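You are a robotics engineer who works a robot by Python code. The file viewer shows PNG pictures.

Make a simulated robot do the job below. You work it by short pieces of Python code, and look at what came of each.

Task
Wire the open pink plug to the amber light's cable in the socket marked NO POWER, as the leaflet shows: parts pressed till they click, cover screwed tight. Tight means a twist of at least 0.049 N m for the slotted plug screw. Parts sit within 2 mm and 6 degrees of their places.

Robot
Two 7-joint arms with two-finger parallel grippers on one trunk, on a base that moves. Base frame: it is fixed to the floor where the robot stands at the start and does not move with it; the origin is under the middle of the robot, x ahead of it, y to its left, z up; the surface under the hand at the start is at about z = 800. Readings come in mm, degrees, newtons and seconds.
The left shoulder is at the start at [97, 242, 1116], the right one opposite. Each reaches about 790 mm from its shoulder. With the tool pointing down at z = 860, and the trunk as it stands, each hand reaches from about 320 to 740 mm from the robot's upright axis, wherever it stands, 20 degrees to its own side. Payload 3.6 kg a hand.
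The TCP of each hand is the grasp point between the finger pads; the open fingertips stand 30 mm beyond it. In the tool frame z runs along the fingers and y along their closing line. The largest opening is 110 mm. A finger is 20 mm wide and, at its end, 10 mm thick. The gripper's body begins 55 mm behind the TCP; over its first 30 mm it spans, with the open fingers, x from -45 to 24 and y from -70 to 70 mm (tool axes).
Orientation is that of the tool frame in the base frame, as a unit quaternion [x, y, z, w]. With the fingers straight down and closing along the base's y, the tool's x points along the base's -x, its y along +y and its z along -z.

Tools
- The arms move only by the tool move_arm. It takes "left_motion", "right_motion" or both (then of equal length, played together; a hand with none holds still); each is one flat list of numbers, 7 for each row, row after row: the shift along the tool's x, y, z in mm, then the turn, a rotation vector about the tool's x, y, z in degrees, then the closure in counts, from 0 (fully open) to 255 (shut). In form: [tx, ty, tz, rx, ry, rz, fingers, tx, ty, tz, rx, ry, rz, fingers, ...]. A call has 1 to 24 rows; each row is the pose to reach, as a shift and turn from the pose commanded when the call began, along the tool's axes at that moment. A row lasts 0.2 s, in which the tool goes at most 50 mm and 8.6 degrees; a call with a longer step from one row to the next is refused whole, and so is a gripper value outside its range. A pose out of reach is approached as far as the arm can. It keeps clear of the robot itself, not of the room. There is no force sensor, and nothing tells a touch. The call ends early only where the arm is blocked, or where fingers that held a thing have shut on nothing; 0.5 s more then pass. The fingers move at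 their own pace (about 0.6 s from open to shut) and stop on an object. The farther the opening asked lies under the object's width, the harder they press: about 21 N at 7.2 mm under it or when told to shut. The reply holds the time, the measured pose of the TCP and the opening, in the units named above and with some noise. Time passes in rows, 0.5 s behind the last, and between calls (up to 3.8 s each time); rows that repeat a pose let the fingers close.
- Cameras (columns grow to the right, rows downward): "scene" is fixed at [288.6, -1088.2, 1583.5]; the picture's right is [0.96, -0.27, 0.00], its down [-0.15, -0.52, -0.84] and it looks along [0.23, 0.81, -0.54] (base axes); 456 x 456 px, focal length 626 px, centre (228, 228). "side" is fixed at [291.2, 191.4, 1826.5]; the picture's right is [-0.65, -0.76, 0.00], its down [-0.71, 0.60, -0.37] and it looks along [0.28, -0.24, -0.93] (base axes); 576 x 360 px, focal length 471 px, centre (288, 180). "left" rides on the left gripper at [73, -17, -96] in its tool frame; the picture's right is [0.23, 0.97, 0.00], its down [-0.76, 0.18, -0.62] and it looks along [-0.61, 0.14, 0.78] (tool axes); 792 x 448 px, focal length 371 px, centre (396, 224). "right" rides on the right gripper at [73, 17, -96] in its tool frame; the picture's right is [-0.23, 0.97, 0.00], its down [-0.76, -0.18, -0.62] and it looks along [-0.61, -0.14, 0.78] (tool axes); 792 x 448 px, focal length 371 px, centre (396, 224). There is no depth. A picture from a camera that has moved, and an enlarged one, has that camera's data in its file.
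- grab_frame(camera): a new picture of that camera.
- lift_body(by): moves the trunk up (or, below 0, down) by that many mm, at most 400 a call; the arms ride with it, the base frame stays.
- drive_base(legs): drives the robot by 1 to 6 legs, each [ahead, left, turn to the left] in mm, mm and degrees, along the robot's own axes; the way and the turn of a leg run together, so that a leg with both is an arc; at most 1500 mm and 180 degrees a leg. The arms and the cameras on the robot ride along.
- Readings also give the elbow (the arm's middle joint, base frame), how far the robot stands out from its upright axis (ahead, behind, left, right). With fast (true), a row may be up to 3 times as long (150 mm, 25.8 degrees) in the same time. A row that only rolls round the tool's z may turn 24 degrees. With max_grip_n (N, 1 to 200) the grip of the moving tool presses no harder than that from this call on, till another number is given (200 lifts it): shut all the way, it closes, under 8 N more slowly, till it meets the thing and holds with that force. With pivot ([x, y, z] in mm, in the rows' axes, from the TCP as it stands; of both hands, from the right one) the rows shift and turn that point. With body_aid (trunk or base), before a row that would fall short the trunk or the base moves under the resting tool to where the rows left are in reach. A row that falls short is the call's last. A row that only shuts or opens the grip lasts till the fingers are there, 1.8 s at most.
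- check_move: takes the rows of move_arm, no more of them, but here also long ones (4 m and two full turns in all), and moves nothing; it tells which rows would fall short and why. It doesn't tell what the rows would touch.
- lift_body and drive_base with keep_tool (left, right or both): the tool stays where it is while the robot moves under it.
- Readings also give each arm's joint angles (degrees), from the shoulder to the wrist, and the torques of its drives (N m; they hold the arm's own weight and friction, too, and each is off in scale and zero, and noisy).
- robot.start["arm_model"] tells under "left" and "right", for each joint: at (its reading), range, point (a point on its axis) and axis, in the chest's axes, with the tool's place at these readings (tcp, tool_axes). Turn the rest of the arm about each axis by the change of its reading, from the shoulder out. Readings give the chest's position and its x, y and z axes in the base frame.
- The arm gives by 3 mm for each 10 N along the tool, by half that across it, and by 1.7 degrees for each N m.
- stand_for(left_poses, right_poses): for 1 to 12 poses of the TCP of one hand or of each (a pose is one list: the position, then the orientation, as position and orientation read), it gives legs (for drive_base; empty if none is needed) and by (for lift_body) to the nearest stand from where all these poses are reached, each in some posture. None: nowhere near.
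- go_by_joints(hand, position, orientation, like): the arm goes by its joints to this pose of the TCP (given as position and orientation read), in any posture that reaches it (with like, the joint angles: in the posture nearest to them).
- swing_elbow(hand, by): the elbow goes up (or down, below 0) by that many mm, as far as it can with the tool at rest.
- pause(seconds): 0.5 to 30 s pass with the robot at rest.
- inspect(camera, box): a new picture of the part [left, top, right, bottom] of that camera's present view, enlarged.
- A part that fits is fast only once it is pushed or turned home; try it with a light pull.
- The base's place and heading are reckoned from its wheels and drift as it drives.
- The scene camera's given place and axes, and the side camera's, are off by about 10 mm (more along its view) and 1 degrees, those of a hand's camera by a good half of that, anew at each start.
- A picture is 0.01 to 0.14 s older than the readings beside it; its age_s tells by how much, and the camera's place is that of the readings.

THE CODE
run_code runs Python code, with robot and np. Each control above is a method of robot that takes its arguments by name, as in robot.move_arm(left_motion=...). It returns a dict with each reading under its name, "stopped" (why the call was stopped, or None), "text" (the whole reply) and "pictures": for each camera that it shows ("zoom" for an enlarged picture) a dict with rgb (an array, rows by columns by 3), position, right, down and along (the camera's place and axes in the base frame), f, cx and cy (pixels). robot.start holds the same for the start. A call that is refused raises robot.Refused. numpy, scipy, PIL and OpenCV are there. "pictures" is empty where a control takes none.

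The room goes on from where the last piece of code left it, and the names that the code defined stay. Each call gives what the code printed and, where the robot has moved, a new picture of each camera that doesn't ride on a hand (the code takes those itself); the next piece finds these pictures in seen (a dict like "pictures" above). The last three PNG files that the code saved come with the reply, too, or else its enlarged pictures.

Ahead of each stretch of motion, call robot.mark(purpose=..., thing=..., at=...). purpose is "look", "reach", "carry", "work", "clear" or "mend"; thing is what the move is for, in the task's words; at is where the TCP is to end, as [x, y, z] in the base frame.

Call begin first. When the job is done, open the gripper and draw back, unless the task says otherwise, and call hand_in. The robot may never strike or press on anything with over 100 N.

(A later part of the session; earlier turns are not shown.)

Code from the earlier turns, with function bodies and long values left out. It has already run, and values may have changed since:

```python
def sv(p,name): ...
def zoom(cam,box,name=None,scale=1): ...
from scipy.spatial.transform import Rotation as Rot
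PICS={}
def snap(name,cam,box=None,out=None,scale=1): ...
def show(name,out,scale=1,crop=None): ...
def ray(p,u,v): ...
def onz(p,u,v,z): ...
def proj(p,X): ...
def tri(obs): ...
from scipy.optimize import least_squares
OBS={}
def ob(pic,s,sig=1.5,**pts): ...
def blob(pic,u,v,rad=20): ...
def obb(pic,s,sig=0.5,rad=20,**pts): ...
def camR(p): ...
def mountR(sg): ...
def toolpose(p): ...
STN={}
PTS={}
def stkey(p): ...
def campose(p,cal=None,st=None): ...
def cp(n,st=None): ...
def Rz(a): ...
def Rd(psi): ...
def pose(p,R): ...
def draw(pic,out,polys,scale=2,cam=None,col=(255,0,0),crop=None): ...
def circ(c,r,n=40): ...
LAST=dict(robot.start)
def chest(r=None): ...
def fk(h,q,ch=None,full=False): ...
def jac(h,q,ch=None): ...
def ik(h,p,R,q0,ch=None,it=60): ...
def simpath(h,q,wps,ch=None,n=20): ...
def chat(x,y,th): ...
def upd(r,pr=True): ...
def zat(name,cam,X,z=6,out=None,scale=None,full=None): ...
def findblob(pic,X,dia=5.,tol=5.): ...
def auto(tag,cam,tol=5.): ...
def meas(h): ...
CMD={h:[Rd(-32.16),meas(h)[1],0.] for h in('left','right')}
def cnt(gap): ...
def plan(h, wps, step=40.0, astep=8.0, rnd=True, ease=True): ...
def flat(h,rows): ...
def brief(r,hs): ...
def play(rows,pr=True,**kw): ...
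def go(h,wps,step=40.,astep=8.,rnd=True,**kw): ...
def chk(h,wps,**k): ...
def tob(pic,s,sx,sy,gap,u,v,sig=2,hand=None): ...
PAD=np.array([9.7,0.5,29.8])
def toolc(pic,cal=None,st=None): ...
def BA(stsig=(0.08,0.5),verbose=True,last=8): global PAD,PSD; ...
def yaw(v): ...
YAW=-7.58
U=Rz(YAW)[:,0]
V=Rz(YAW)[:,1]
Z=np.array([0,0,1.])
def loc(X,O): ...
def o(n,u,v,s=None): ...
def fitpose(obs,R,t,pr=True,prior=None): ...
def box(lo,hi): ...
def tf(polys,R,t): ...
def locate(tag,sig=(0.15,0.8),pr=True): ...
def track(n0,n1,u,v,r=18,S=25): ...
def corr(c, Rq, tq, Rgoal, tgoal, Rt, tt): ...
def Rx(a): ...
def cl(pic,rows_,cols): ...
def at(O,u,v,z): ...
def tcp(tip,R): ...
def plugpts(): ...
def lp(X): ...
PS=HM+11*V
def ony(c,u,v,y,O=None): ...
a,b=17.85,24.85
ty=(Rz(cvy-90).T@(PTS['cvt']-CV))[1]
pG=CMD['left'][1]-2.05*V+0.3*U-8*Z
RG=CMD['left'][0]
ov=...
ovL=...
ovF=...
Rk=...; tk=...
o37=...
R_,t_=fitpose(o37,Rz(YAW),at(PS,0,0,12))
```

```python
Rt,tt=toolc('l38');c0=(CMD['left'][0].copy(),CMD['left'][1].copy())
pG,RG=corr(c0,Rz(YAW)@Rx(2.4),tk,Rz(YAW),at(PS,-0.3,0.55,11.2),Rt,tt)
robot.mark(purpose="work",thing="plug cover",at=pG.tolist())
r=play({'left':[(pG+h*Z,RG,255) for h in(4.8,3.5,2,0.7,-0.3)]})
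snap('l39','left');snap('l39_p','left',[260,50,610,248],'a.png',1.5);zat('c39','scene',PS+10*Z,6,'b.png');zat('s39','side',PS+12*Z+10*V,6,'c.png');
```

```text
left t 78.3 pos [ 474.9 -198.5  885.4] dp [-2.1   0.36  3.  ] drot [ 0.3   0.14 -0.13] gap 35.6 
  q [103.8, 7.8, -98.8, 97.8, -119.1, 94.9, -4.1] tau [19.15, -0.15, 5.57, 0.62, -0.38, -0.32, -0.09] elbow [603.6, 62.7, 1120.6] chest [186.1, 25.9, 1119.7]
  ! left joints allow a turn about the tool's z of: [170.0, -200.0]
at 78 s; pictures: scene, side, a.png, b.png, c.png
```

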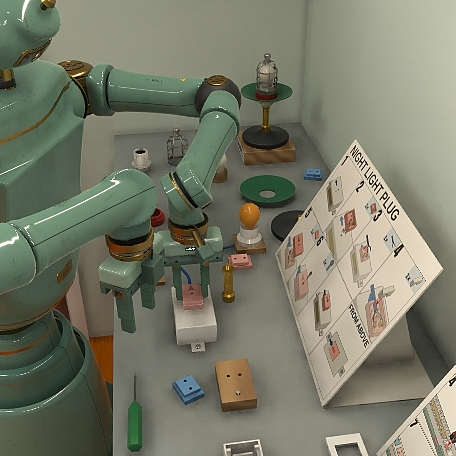

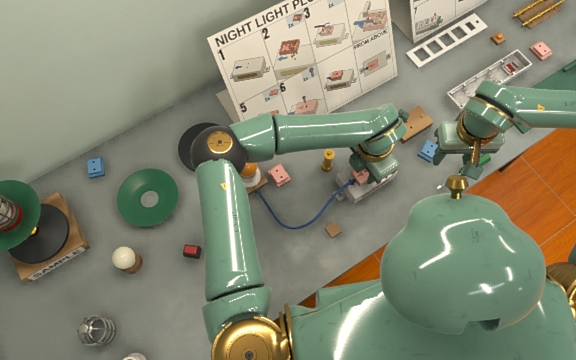

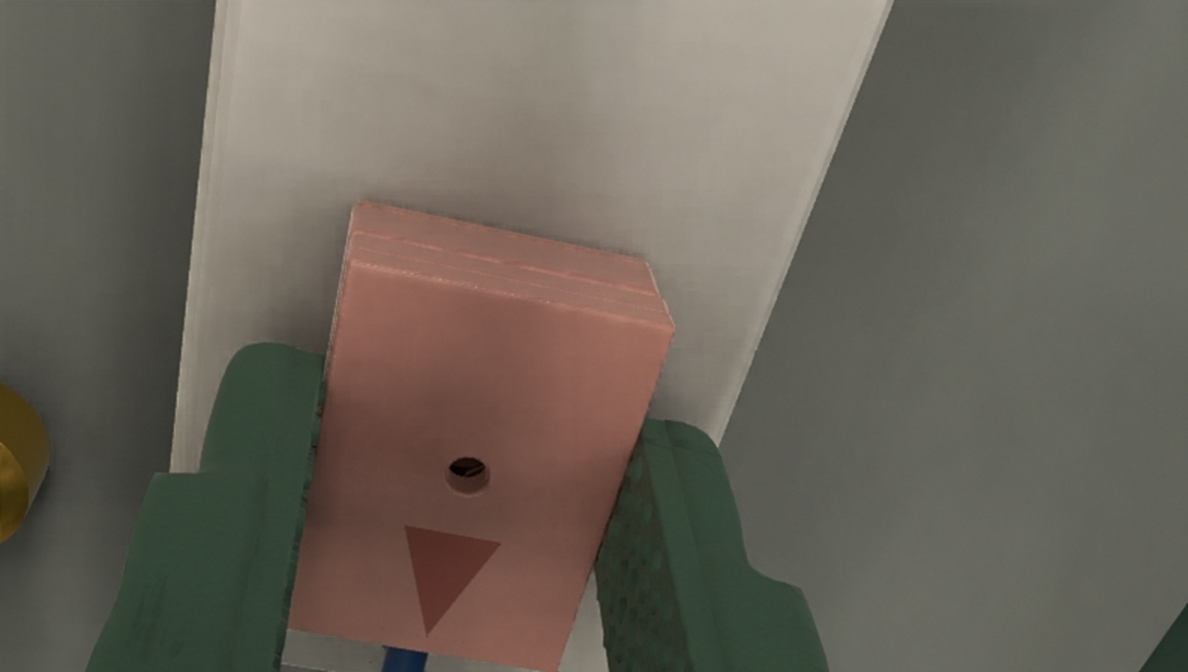

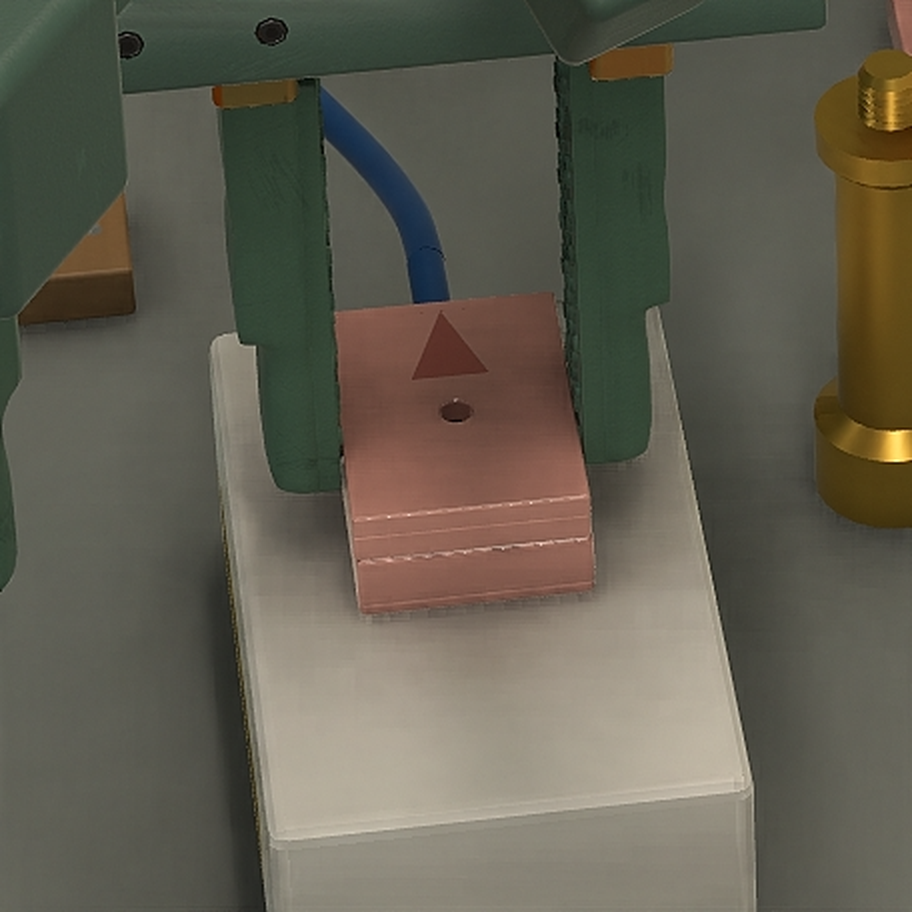

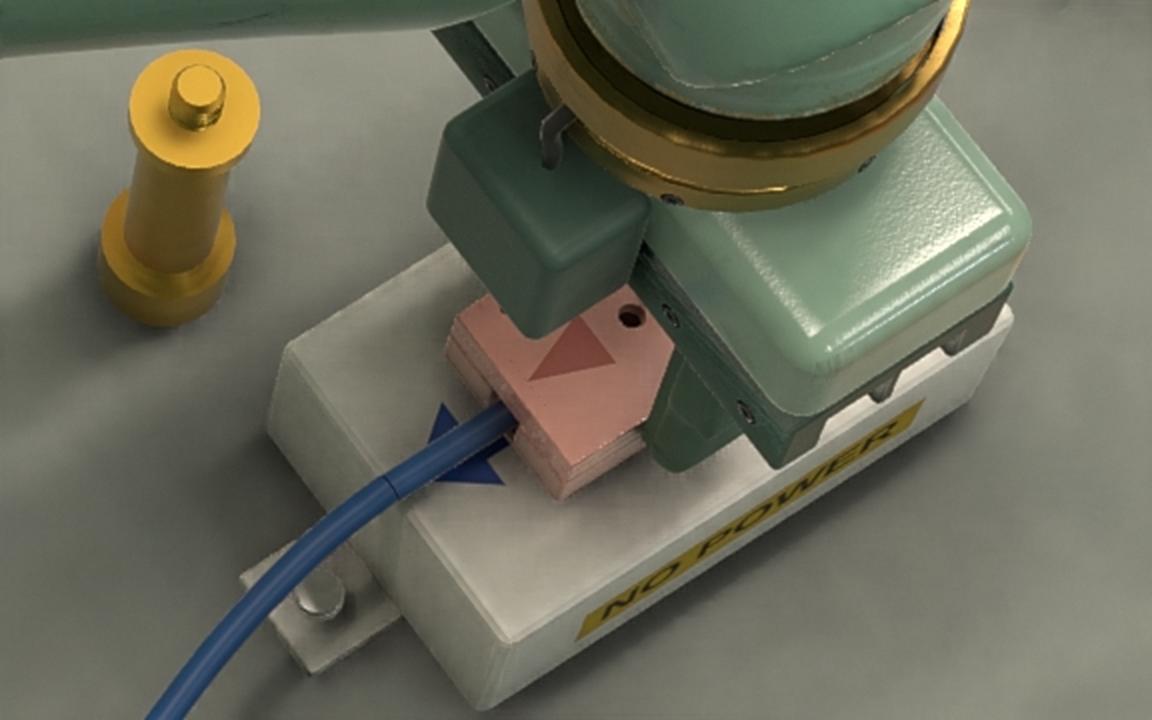

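```python
o39=[('c39',(0,-2,8),456,410.5),('c39',(0,ty,8),441,311),('c39',(a,b,7.85),553,292),('c39',(-a,-b,7.85),354,521),('c39',(a,-b,7.85),590,496),('s39',(0,-2,8),631,316),('s39',(0,ty,8),528,381),('s39',(a,b,7.85),455,316),('s39',(-a,b,7.85),569,466)]
R_,t_=fitpose(o39,Rz(YAW),at(PS,0,0,12));print('39',loc(t_,PS),np.degrees(Rot.from_matrix(Rz(YAW).T@R_).as_rotvec()))
pG=pG+0.2*U
r=play({'left':[(pG+h*Z,RG,255) for h in(-2.5,-5)]})
zat('c40','scene',PS+10*Z,6);print('pressed',track('c39','c40',225,180,r=22,S=10),track('c39','c40',235,255,r=9,S=8))
r=play({'left':[(pG+h*Z,RG,255) for h in(-1,1.7)]})
zat('c41','scene',PS+10*Z,6);print('pulled',track('c40','c41',225,180,r=22,S=10),track('c40','c41',235,255,r=9,S=8))
show('c40','a.png',5,(130,130,330,320));show('c41','b.png',5,(130,130,330,320));zat('r41_p','right',PS+12*Z+10*V,4,'c.png');
```

```text
res mm [ 0.09 -0.04  0.07  0.39  0.04 -0.31 -0.09 -0.2  -0.03  0.14 -0.17  0.13 -0.09 -0.03 -0.04 -0.12  0.34  0.07]
39 [-0.38  0.34 11.51] [ 0.89  0.61 -0.07]
left t 79.0 pos [ 474.8 -198.4  885.1] dp [-2.4   0.49  7.4 ] drot [-0.04  0.01  0.04] gap 35.6 
  q [103.7, 7.9, -98.8, 98.0, -119.4, 94.7, -3.7] tau [15.08, 0.02, 4.1, 0.99, -0.27, -0.32, 0.0] elbow [605.0, 64.2, 1116.2] chest [185.4, 25.0, 1118.4]
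  ! left joints allow a turn about the tool's z of: [170.0, -200.0]
pressed (array([-0.06,  1.04]), np.float32(0.97616047)) (array([4.22, 0.03]), np.float32(0.97005635))
left t 79.7 pos [ 476.3 -199.1  886.3] dp [-0.9  -0.21  1.9 ] drot [ 0.21  0.07 -0.05] gap 35.6 
  q [104.0, 7.9, -98.7, 98.0, -119.1, 94.9, -3.9] tau [21.12, -0.12, 6.62, 0.93, 0.0, -0.09, -0.11] elbow [601.5, 64.5, 1117.7] chest [186.7, 25.0, 1119.7]
  ! left joints allow a turn about the tool's z of: [170.0, -200.0]
pulled (array([ 1.55, -3.03]), np.float32(0.947908)) (array([ 4.04, -2.96]), np.float32(0.9679795))
at 80 s; pictures: scene, side, a.png, b.png, c.png
```

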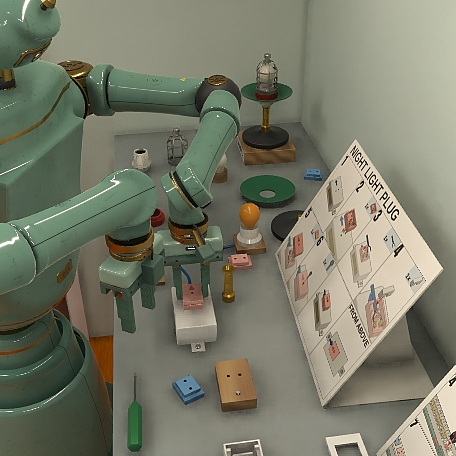

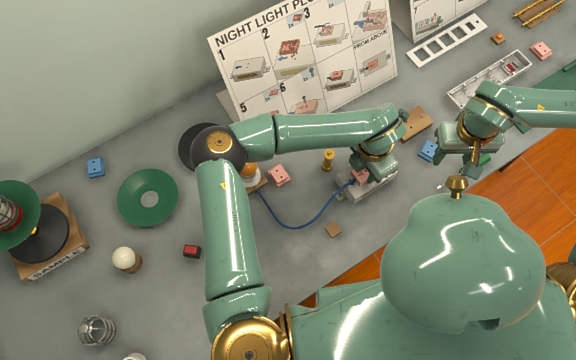

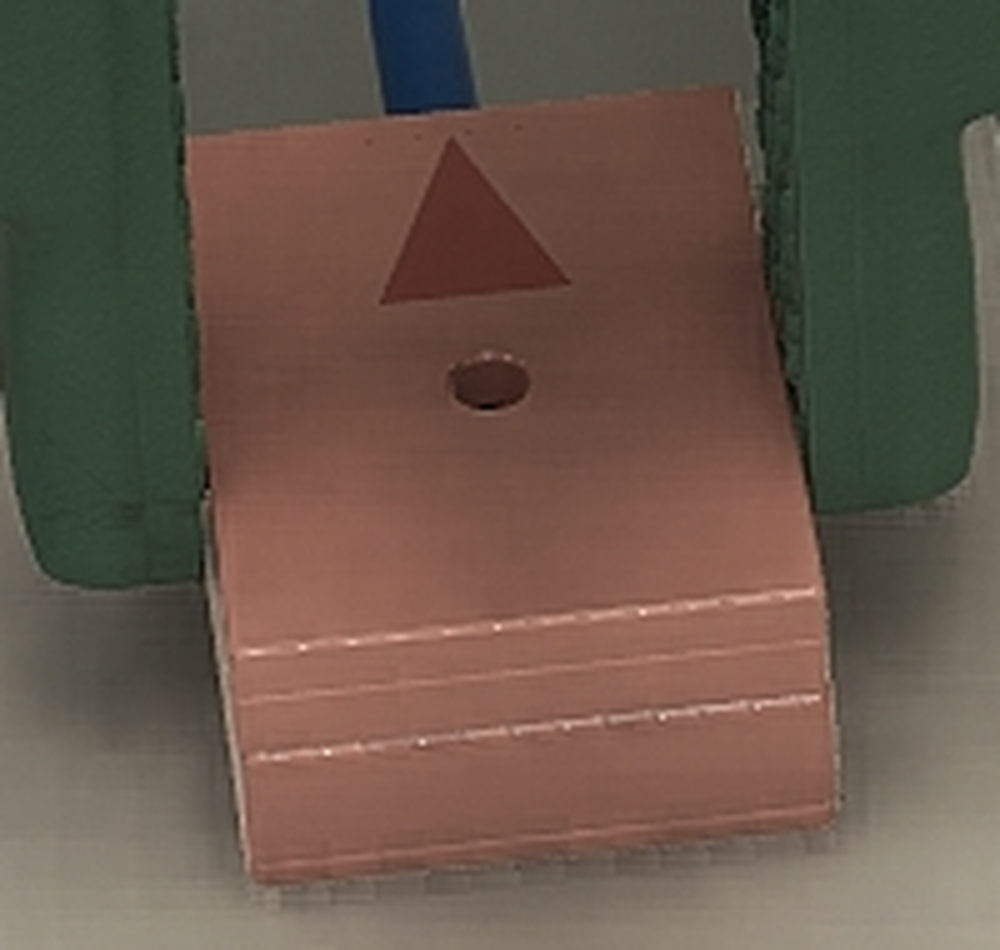

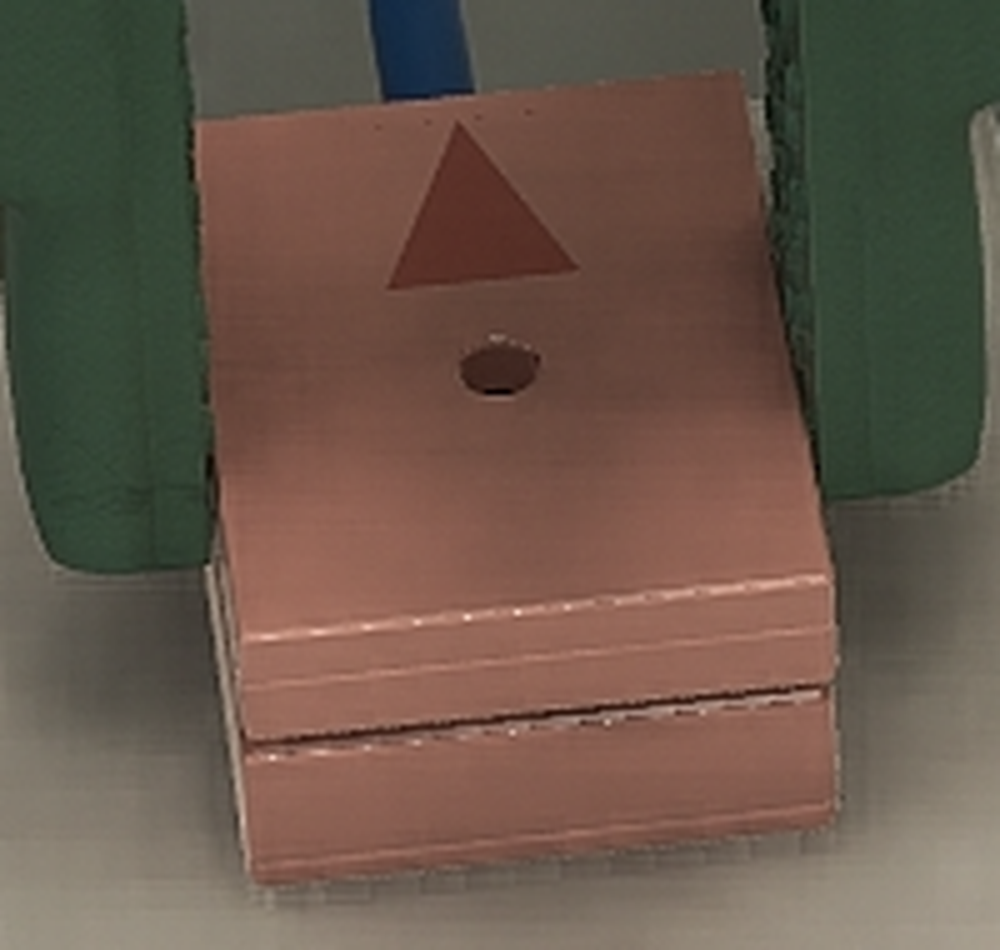

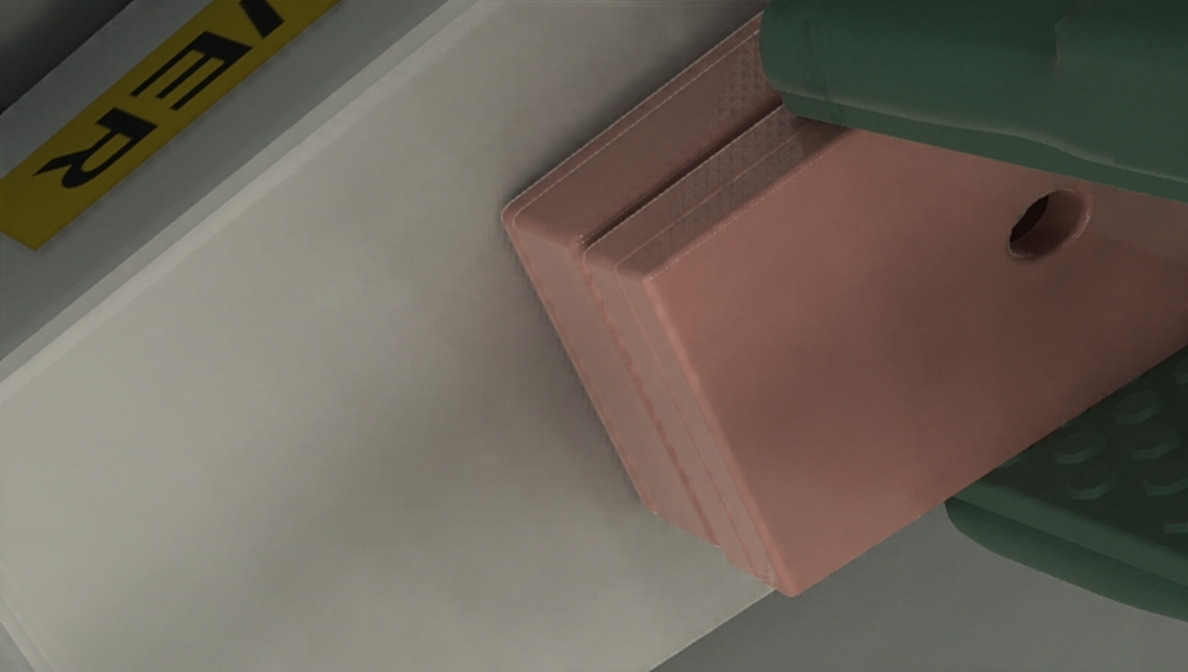

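```python
r=play({'left':[(pG+h*Z,RG,255) for h in(4.6,4.6,3,1.5,0,-0.6)]})
zat('c42','scene',PS+10*Z,6);d=track('c40','c42',225,180,r=22,S=10);print('set',d)
if d[0][1]>-2:
    r=play({'left':[(pG+h*Z,RG,255) for h in(-4,-8)]})
    zat('c43','scene',PS+10*Z,6);print('pressed',track('c40','c43',225,180,r=22,S=10))
    zat('s43','side',PS+12*Z+10*V,6);zat('r43_p','right',PS+12*Z+10*V,4,'c.png')
    r=play({'left':[(pG+h*Z,RG,255) for h in(-2,1.2)]})
    zat('c44','scene',PS+10*Z,6);print('pulled',track('c40','c44',225,180,r=22,S=10))
    show('c43','a.png',5,(130,130,330,320));show('s43','b.png',6,(200,110,380,260))
```

```text
left t 81.0 pos [ 476.7 -198.9  885.9] dp [-0.5  -0.01  3.8 ] drot [0.21 0.07 0.04] gap 35.6 
  q [103.8, 7.9, -98.9, 97.9, -119.2, 94.7, -3.9] tau [19.22, 0.98, 5.59, 0.91, -0.28, -0.28, -0.01] elbow [604.8, 65.7, 1121.3] chest [186.4, 25.3, 1119.9]
  ! left joints allow a turn about the tool's z of: [170.0, -200.0]
set (array([2.39, 0.03]), np.float32(0.95999545))
left t 81.6 pos [ 476.6 -198.7  885.8] dp [-0.6   0.19 11.1 ] drot [-0.12 -0.07  0.04] gap 35.6 
  q [103.7, 8.0, -98.9, 97.9, -119.4, 94.4, -3.8] tau [9.81, -0.36, -0.32, 0.78, -0.17, -0.19, -0.09] elbow [604.5, 66.5, 1117.1] chest [186.2, 27.1, 1120.5]
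  ! left joints allow a turn about the tool's z of: [170.0, -200.0]
pressed (array([2.47, 0.33]), np.float32(0.9309566))
left t 82.4 pos [ 475.8 -198.6  884.6] dp [-1.4   0.29  0.7 ] drot [ 0.13 -0.    0.04] gap 35.6 
  q [103.9, 8.0, -98.9, 98.2, -119.1, 94.7, -3.7] tau [21.2, -0.09, 6.47, 0.96, -0.01, -0.04, -0.09] elbow [601.5, 65.0, 1118.9] chest [186.8, 24.3, 1120.0]
  ! left joints allow a turn about the tool's z of: [170.0, -200.0]
pulled (array([ 0.58, -2.22]), np.float32(0.94659114))
at 82 s; pictures: scene, side, c.png, a.png, b.png
```

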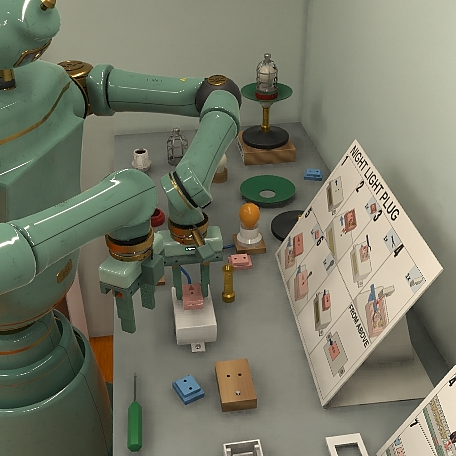

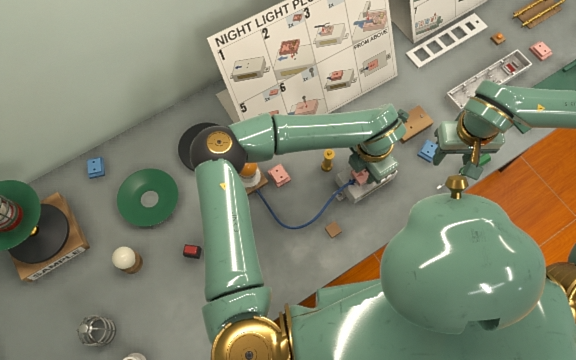

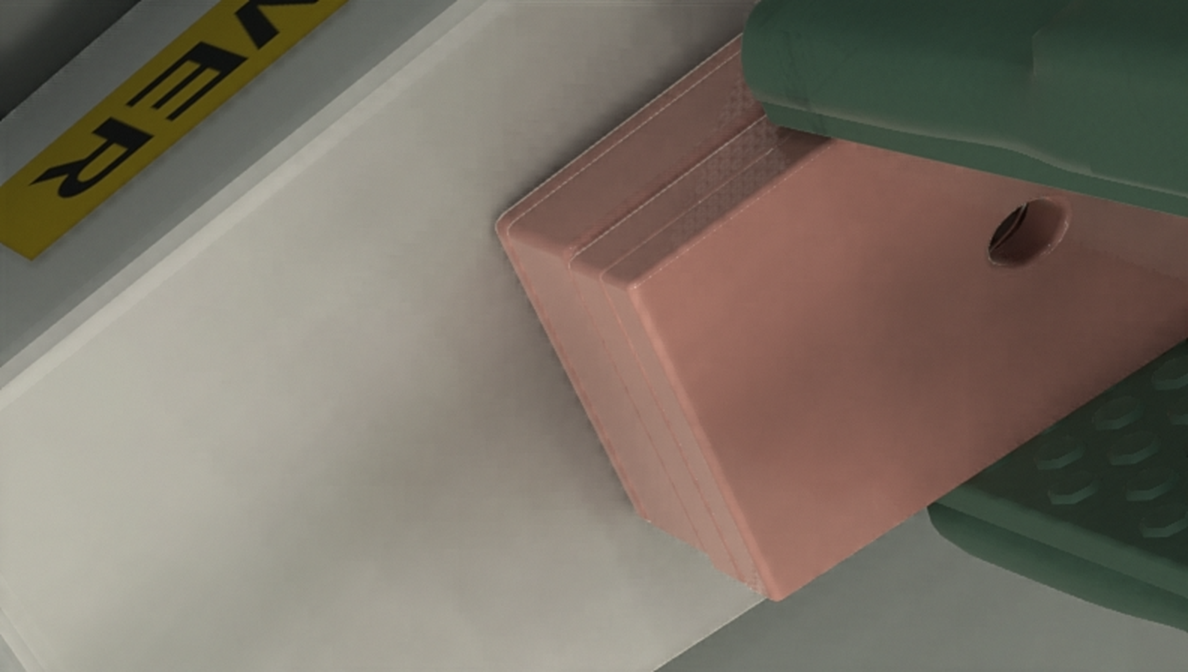

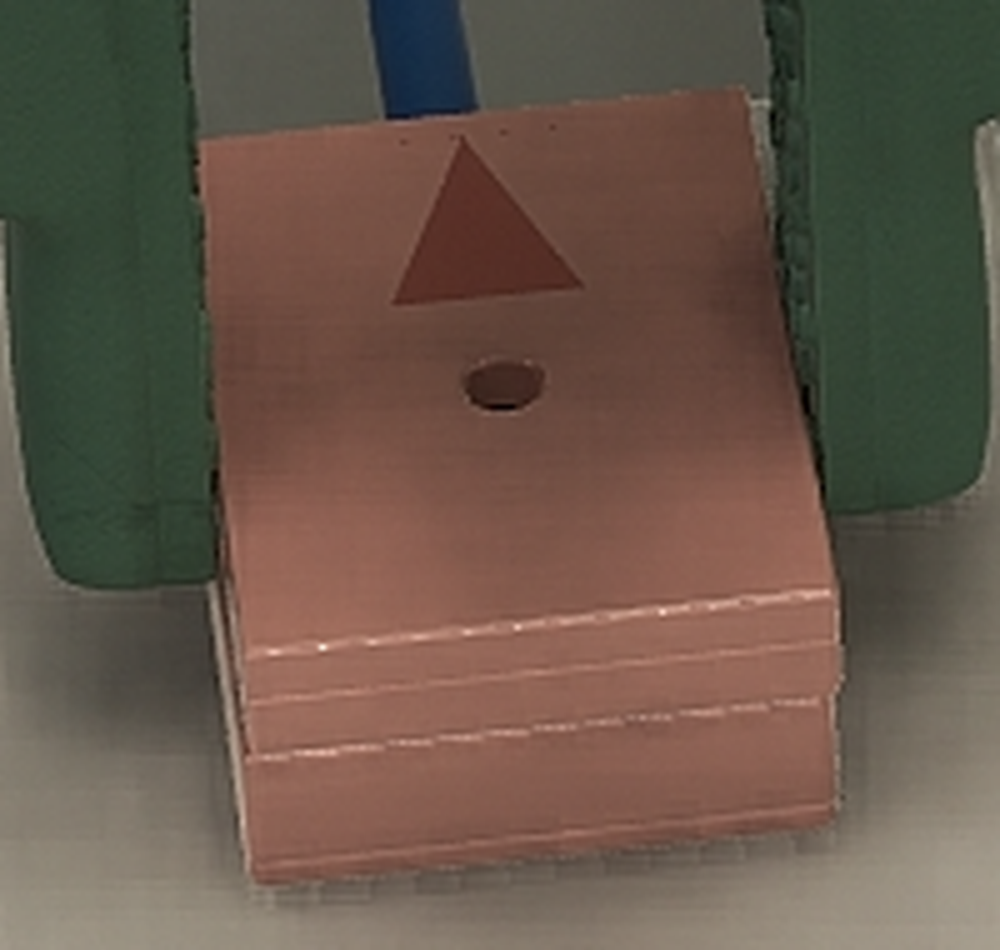

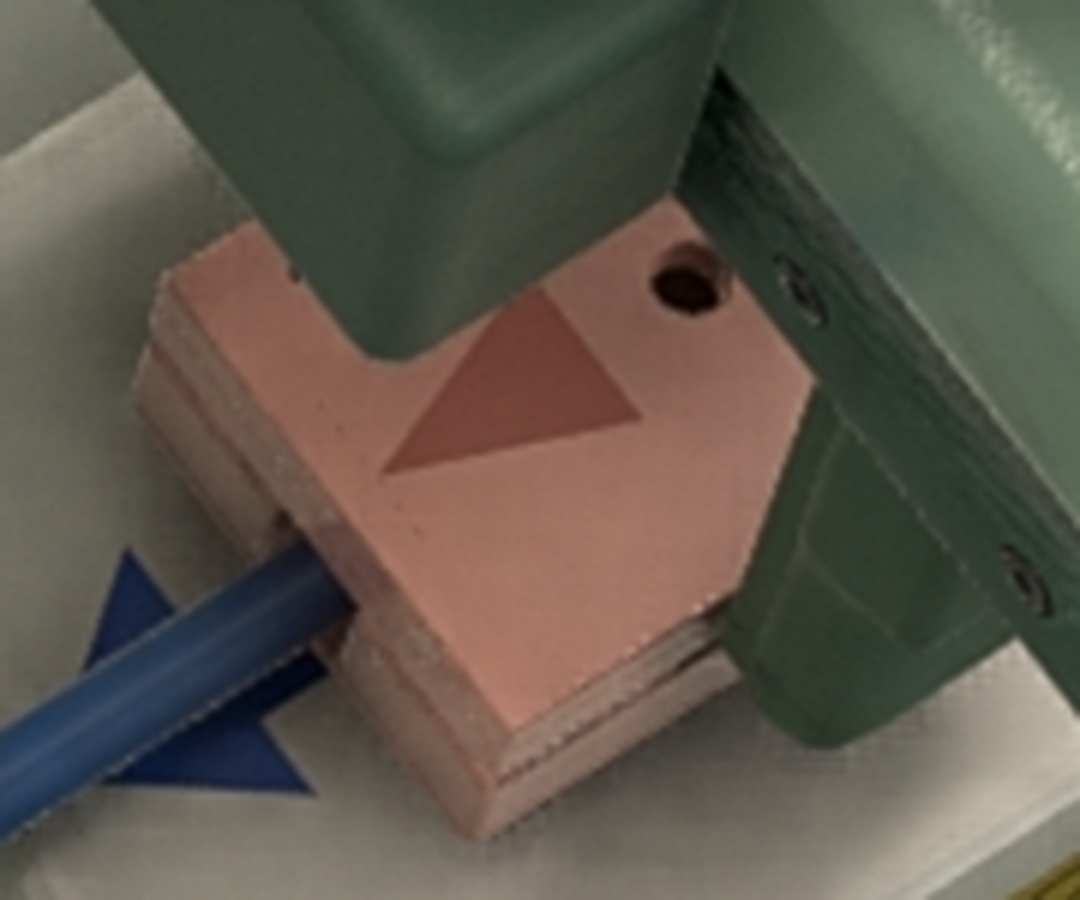

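```python
r=play({'left':[(pG+h*Z,RG,255) for h in(0,-1.5)]})
zat('c45','scene',PS+10*Z,6);d=track('c40','c45',225,180,r=22,S=10);print('set',d)
if abs(d[0][0]-1.2)<1.1 and abs(d[0][1])<1:
    robot.mark(purpose="clear",thing="plug cover",at=[560,60,985])
    r=play({'left':[(pG-0.4*Z,RG,255),(pG-0.4*Z,RG,cnt(50))]},pr=False)
    SC=PTS['scr'].copy();print(SC,PTS['b1'])
    Rs=Rd(YAW-90)
    ll=plan('left',[(pG+50*Z,RG,cnt(50)),([520,-90,975],Rd(90)),([560,60,985],Rd(100))],step=36)
    rr=plan('right',[([470,-410,915],Rd(-90),cnt(18)),(SC+(30+12)*Z,Rs)],step=36)
    robot.mark(purpose="reach",thing="slotted plug screw",at=(SC+26.5*Z).tolist())
    r=play({'left':ll,'right':rr})
    auto('r46','right');locate('r46');zat('r46_p','right',SC+[0,0,3],3,'a.png');zat('c46','scene',SC+[0,5,8],6,'b.png');zat('s46','side',PS+12*Z+10*V,6,'c.png')
    zat('c46p','scene',PS+10*Z,6)
```

```text
left t 83.0 pos [ 476.1 -198.9  884.1] dp [-1.1  -0.01  2.9 ] drot [-0.05 -0.16  0.04] gap 35.6 
  q [103.8, 8.0, -98.9, 98.2, -119.4, 94.6, -3.6] tau [16.43, -0.47, 5.0, 1.67, 0.07, -0.3, -0.06] elbow [601.5, 65.0, 1118.9] chest [186.6, 24.7, 1120.3]
  ! left joints allow a turn about the tool's z of: [170.0, -200.0]
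set (array([ 1.99, -0.77]), np.float32(0.96572435))
[ 497.78 -419.32  824.42] [ 468.17 -430.47  820.57]
left t 86.4 pos [558.4  60.4 986.9] dp [-1.6  0.4  1.9] drot [ 0.09 -0.07  0.07] gap 50.6 
  q [121.0, 59.8, -96.8, 135.0, -112.3, 109.7, -8.6] tau [14.72, -2.22, 5.0, -0.45, -0.11, 0.0, -0.02] elbow [613.6, 343.8, 1170.4] chest [186.9, 24.4, 1120.2]
right t 86.4 pos [ 498.1 -419.8  866.3] dp [ 0.32 -0.48 -0.12] drot [-0.25 -0.06  0.2 ] gap 18.6 
  q [104.7, 35.3, -104.4, 83.8, -114.3, 92.2, -94.3] tau [16.67, -0.26, 6.54, -0.73, 0.03, 0.01, -0.02] elbow [219.8, -466.4, 1117.2] chest [186.9, 24.4, 1120.2]
  ! left joints allow a turn about the tool's z of: [160.0, -210.0]
  ! right joints allow a turn about the tool's z of: [290.0, -80.0]
r46 {'bu1': 0.7, 'bu2': 0.7, 'bh1': 0.8, 'bh2': 0.7}
r46 ['bu1', 'bu2', 'bh1', 'bh2'] st [ 0.04  0.01 -0.01 -0.46  0.39 -0.37] maxres 0.3 tcp [ 499.08 -420.4   865.93] -cmd [ 1.3  -1.08 -0.49] [-0.27 -0.05  0.04]
at 86 s; pictures: scene, side, a.png, b.png, c.png
```

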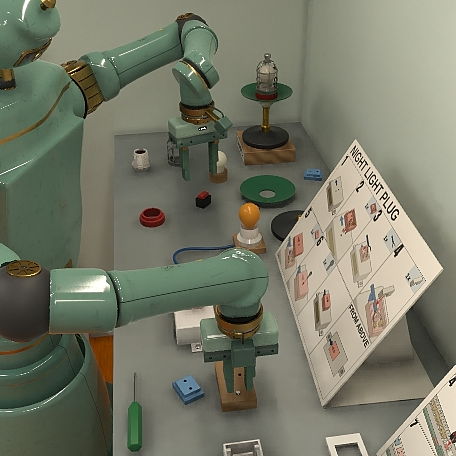

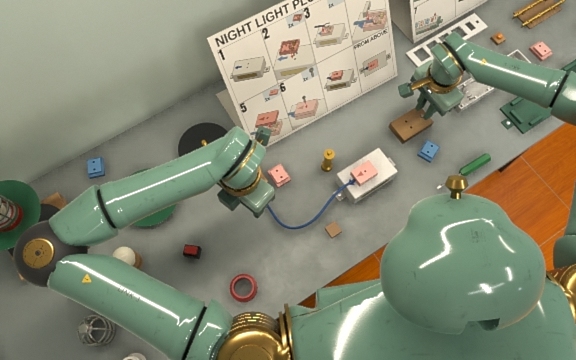

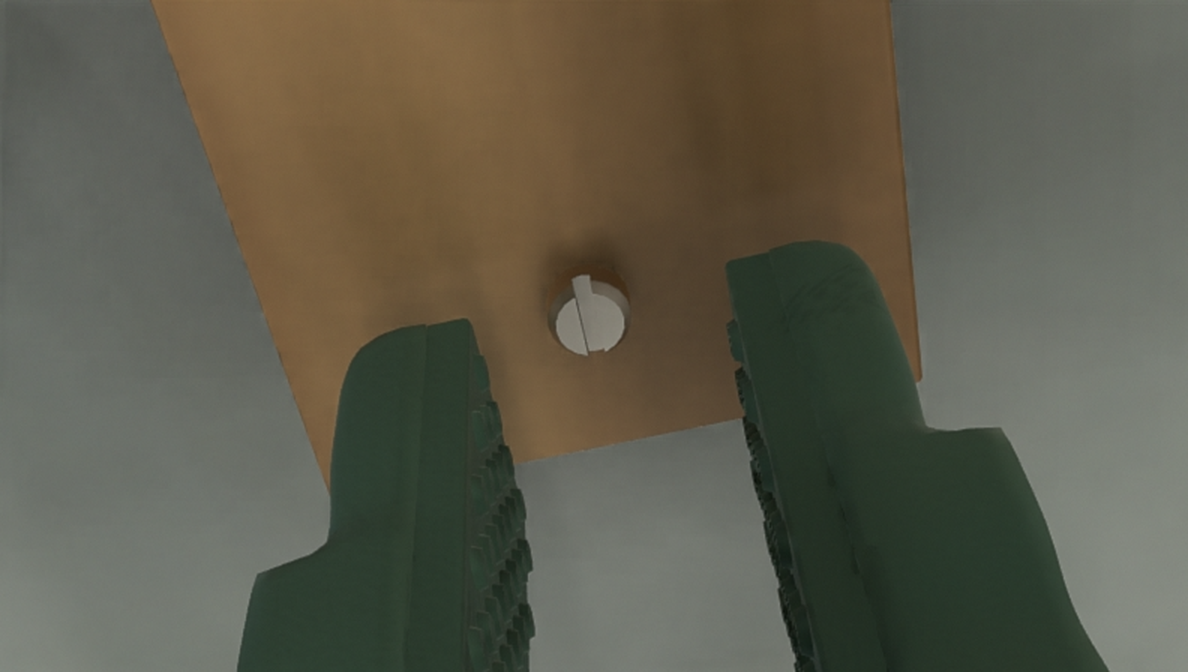

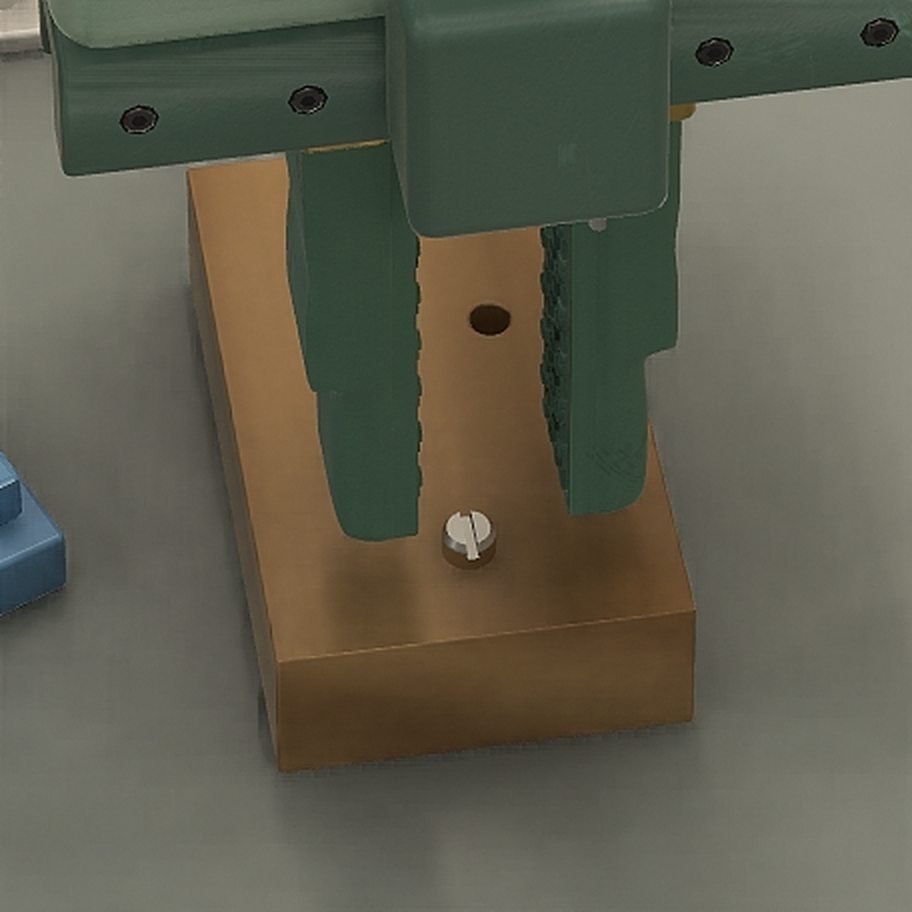

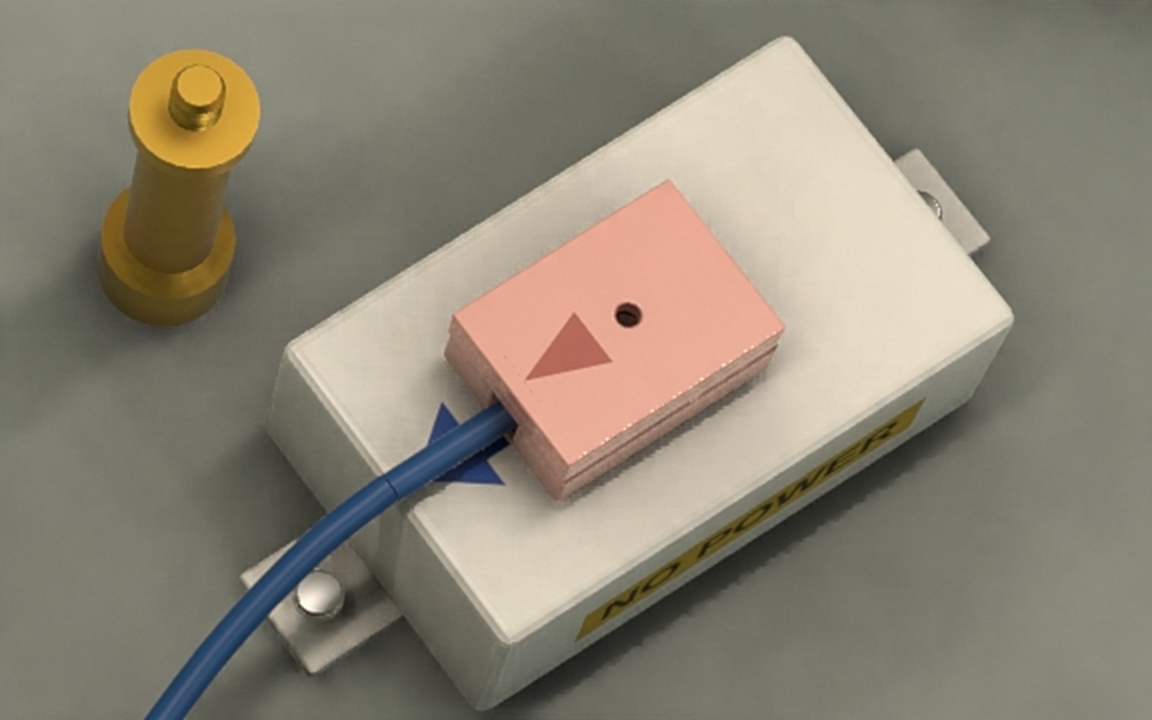

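```python
def locate2(tag,fing,gap,sig=(0.13,0.8),pr=True):
    # as locate, plus fingertip corners seen in fixed cameras: (pic,sx,sy,u,v)
    p0=PICS[tag];sk=stkey(p0);L=[(PICS[n],PTS[k],v,k) for (n,k),v in OBS.items() if k in PTS and stkey(PICS[n])==sk];cs={f[0]:cp(f[0]) for f in fing}
    def res(x):
        R,t,_=campose(p0,st=x);out=[x/np.repeat(sig,3)]
        for p,X,(u,v,s),k in L:
            d=(X-t)@R;out.append((d[:2]/d[2]-[(u-p['cx'])/p['f'],(v-p['cy'])/p['f']])/np.hypot(s/p['f'],0.06/d[2]))
        Rt,tt=toolc(p0,st=x)
        for n,sx,sy,u,v in fing: out.append((proj(cs[n],tt+Rt@[sx*PAD[0],sy*(gap/2+PAD[1]),PAD[2]])-[u/2,v/2])/0.6)
        return np.concatenate(out)
    s=least_squares(res,np.zeros(6));STN[sk]=s.x;R,t=toolc(tag);h=p0['cam']
    if pr: print(tag,'st',s.x,'res',s.fun[6:],'tcp',t,'-cmd',t-CMD[h][1],np.degrees(Rot.from_matrix(R@CMD[h][0].T).as_rotvec()))
    return R,t
ob('r46_p',1.5,1.2,scr=(590.5,322),b4=(922,380));Rt,tt=locate2('r46',[('c46',-1,-1,417,535),('c46',-1,1,569,516)],18.3)
tip=tt+Rt@[0,0,30];BT=PTS['b1'][2];print(loc(tip,SC),SC[2]-BT)
ps=CMD['right'][1]+(np.r_[SC[:2],BT+0.35]-tip)
r=play({'right':[(ps+h*Z,Rs,cnt(14)) for h in(9,4,1,0)]})
auto('r47','right');zat('r47_p','right',SC+[0,0,3],4,'a.png');zat('c47','scene',SC+[0,5,8],6,'b.png');
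```

```text
r46 st [ 0.01 -0.03  0.03 -0.55  0.54 -0.25] res [ 0.25 -0.2   0.09 -0.06 -0.17  0.28 -0.19  0.98  0.17 -1.62 -0.01 -0.8   0.42  0.66 -0.25  0.58] tcp [ 499.11 -420.31  866.08] -cmd [ 1.33 -0.99 -0.34] [-0.3  -0.09  0.08]
[ 1.51 -0.96 11.66] 3.8464740250257137
right t 87.5 pos [ 496.7 -417.9  853.4] dp [0.29 0.27 2.14] drot [-0.25 -0.06  0.2 ] gap 14.4 
  q [103.1, 35.5, -104.6, 84.0, -115.0, 90.6, -93.2] tau [16.57, 0.6, 6.68, -0.42, 0.0, -0.01, -0.01] elbow [219.7, -468.9, 1109.4] chest [186.9, 24.5, 1120.2]
  ! right joints allow a turn about the tool's z of: [290.0, -80.0]
r47 {'bu1': 1.3, 'bu2': 1.4, 'bh1': 0.9, 'bh2': 0.8}
at 88 s; pictures: scene, side, a.png, b.png
```

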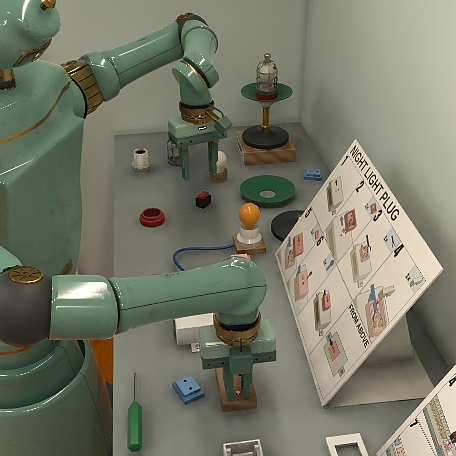

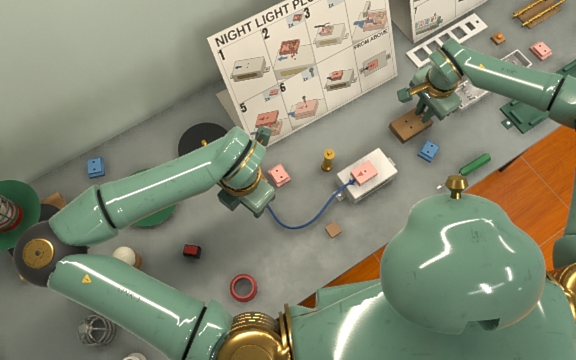

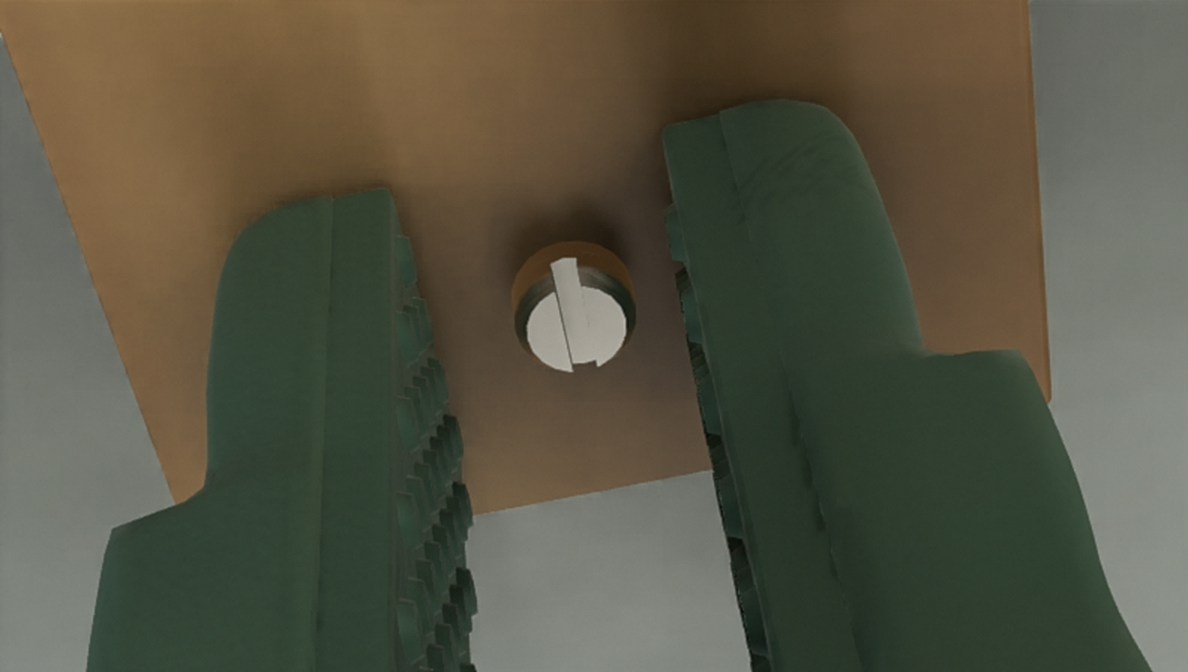

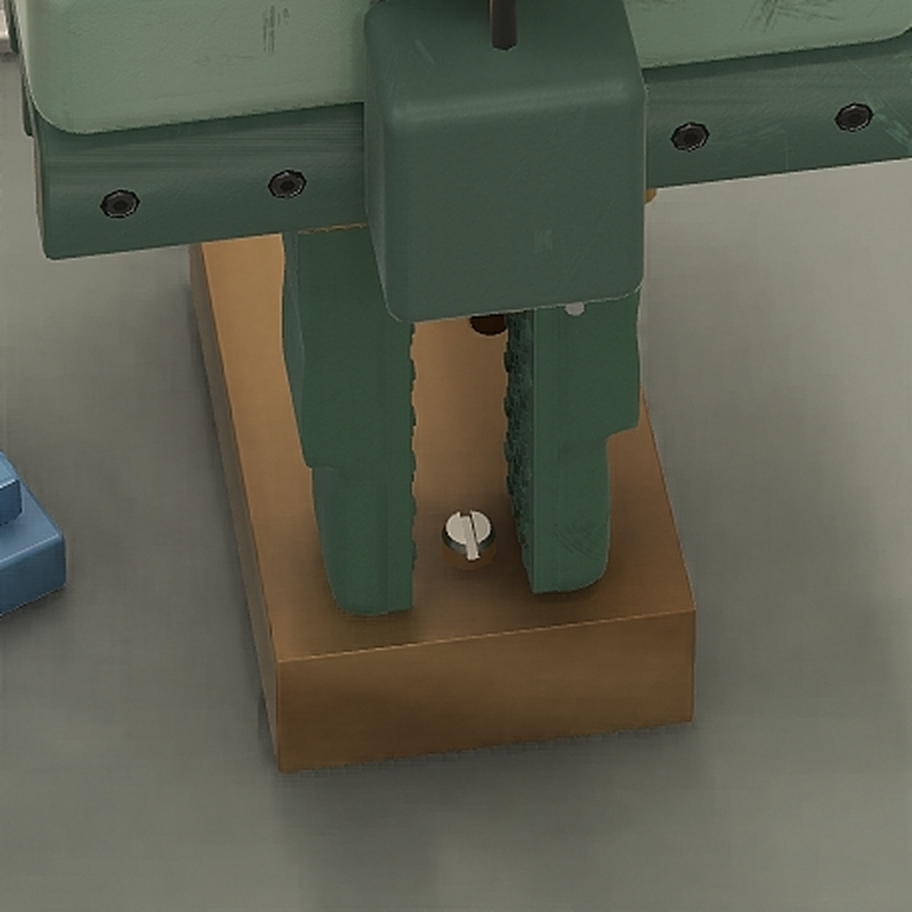

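```python
ob('r47_p',1.5,1.2,scr=(576.5,329),b4=(1051,401));Rt,tt=locate2('r47',[('c47',-1,-1,412,608),('c47',-1,1,533,593)],14.2)
tip=tt+Rt@[0,0,30];print(loc(tip,SC),tip[2]-BT)
```

```text
r47 st [ 0.07 -0.03  0.08  0.69 -0.31 -0.92] res [-0.06  0.03  0.03 -0.08  0.27  0.68 -0.3   1.67  0.24 -3.76 -0.17 -0.33  0.57  0.99 -0.9   0.75] tcp [ 496.57 -419.14  851.22] -cmd [ 0.16 -0.97 -0.04] [-0.16 -0.14  0.11]
[-1.14 -0.05 -3.2 ] 0.6474232410233753
at 88 s; pictures: none, as the robot has not moved
```

```python
ps=ps+0.85*U-0.4*Z
r=play({'right':[(ps,Rs,cnt(14)),(ps,Rs,255)]},max_grip_n=14)
snap('r48_p','right',[330,115,528,227]);zat('c48','scene',SC+[0,5,8],6)
assert 4<LAST['right_finger_gap']<7.5
robot.mark(purpose="carry",thing="slotted plug screw",at=at(PS,0,-2,55).tolist())
r=play({'right':[(ps+h*Z,Rs,255) for h in(2,5,8)]})
snap('r49_p','right',[330,115,528,227],'a.png',1.5);zat('c49','scene',SC+[0,5,8],6,'b.png');show('r48_p','c.png',1.5)
```

```text
right t 88.9 pos [ 497.3 -418.4  852. ] dp [ 0.05 -0.12  1.14] drot [-0.16  0.01  0.2 ] gap 6.5 
  q [103.1, 35.3, -104.5, 83.5, -114.8, 90.7, -93.6] tau [15.55, -0.01, 6.06, -0.66, 0.07, -0.01, -0.08] elbow [218.5, -466.3, 1109.9] chest [186.8, 24.6, 1120.2]
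  ! right joints allow a turn about the tool's z of: [290.0, -80.0]
right t 89.8 pos [ 497.9 -417.2  860.2] dp [0.65 1.08 1.34] drot [-0.16  0.01  0.2 ] gap 6.5 
  q [103.9, 35.3, -104.5, 83.9, -114.6, 91.5, -93.7] tau [16.81, 0.29, 6.81, -0.76, 0.13, 0.11, -0.06] elbow [219.9, -465.0, 1116.3] chest [187.0, 24.5, 1120.2]
  ! right joints allow a turn about the tool's z of: [290.0, -80.0]
at 90 s; pictures: scene, side, a.png, b.png, c.png
```

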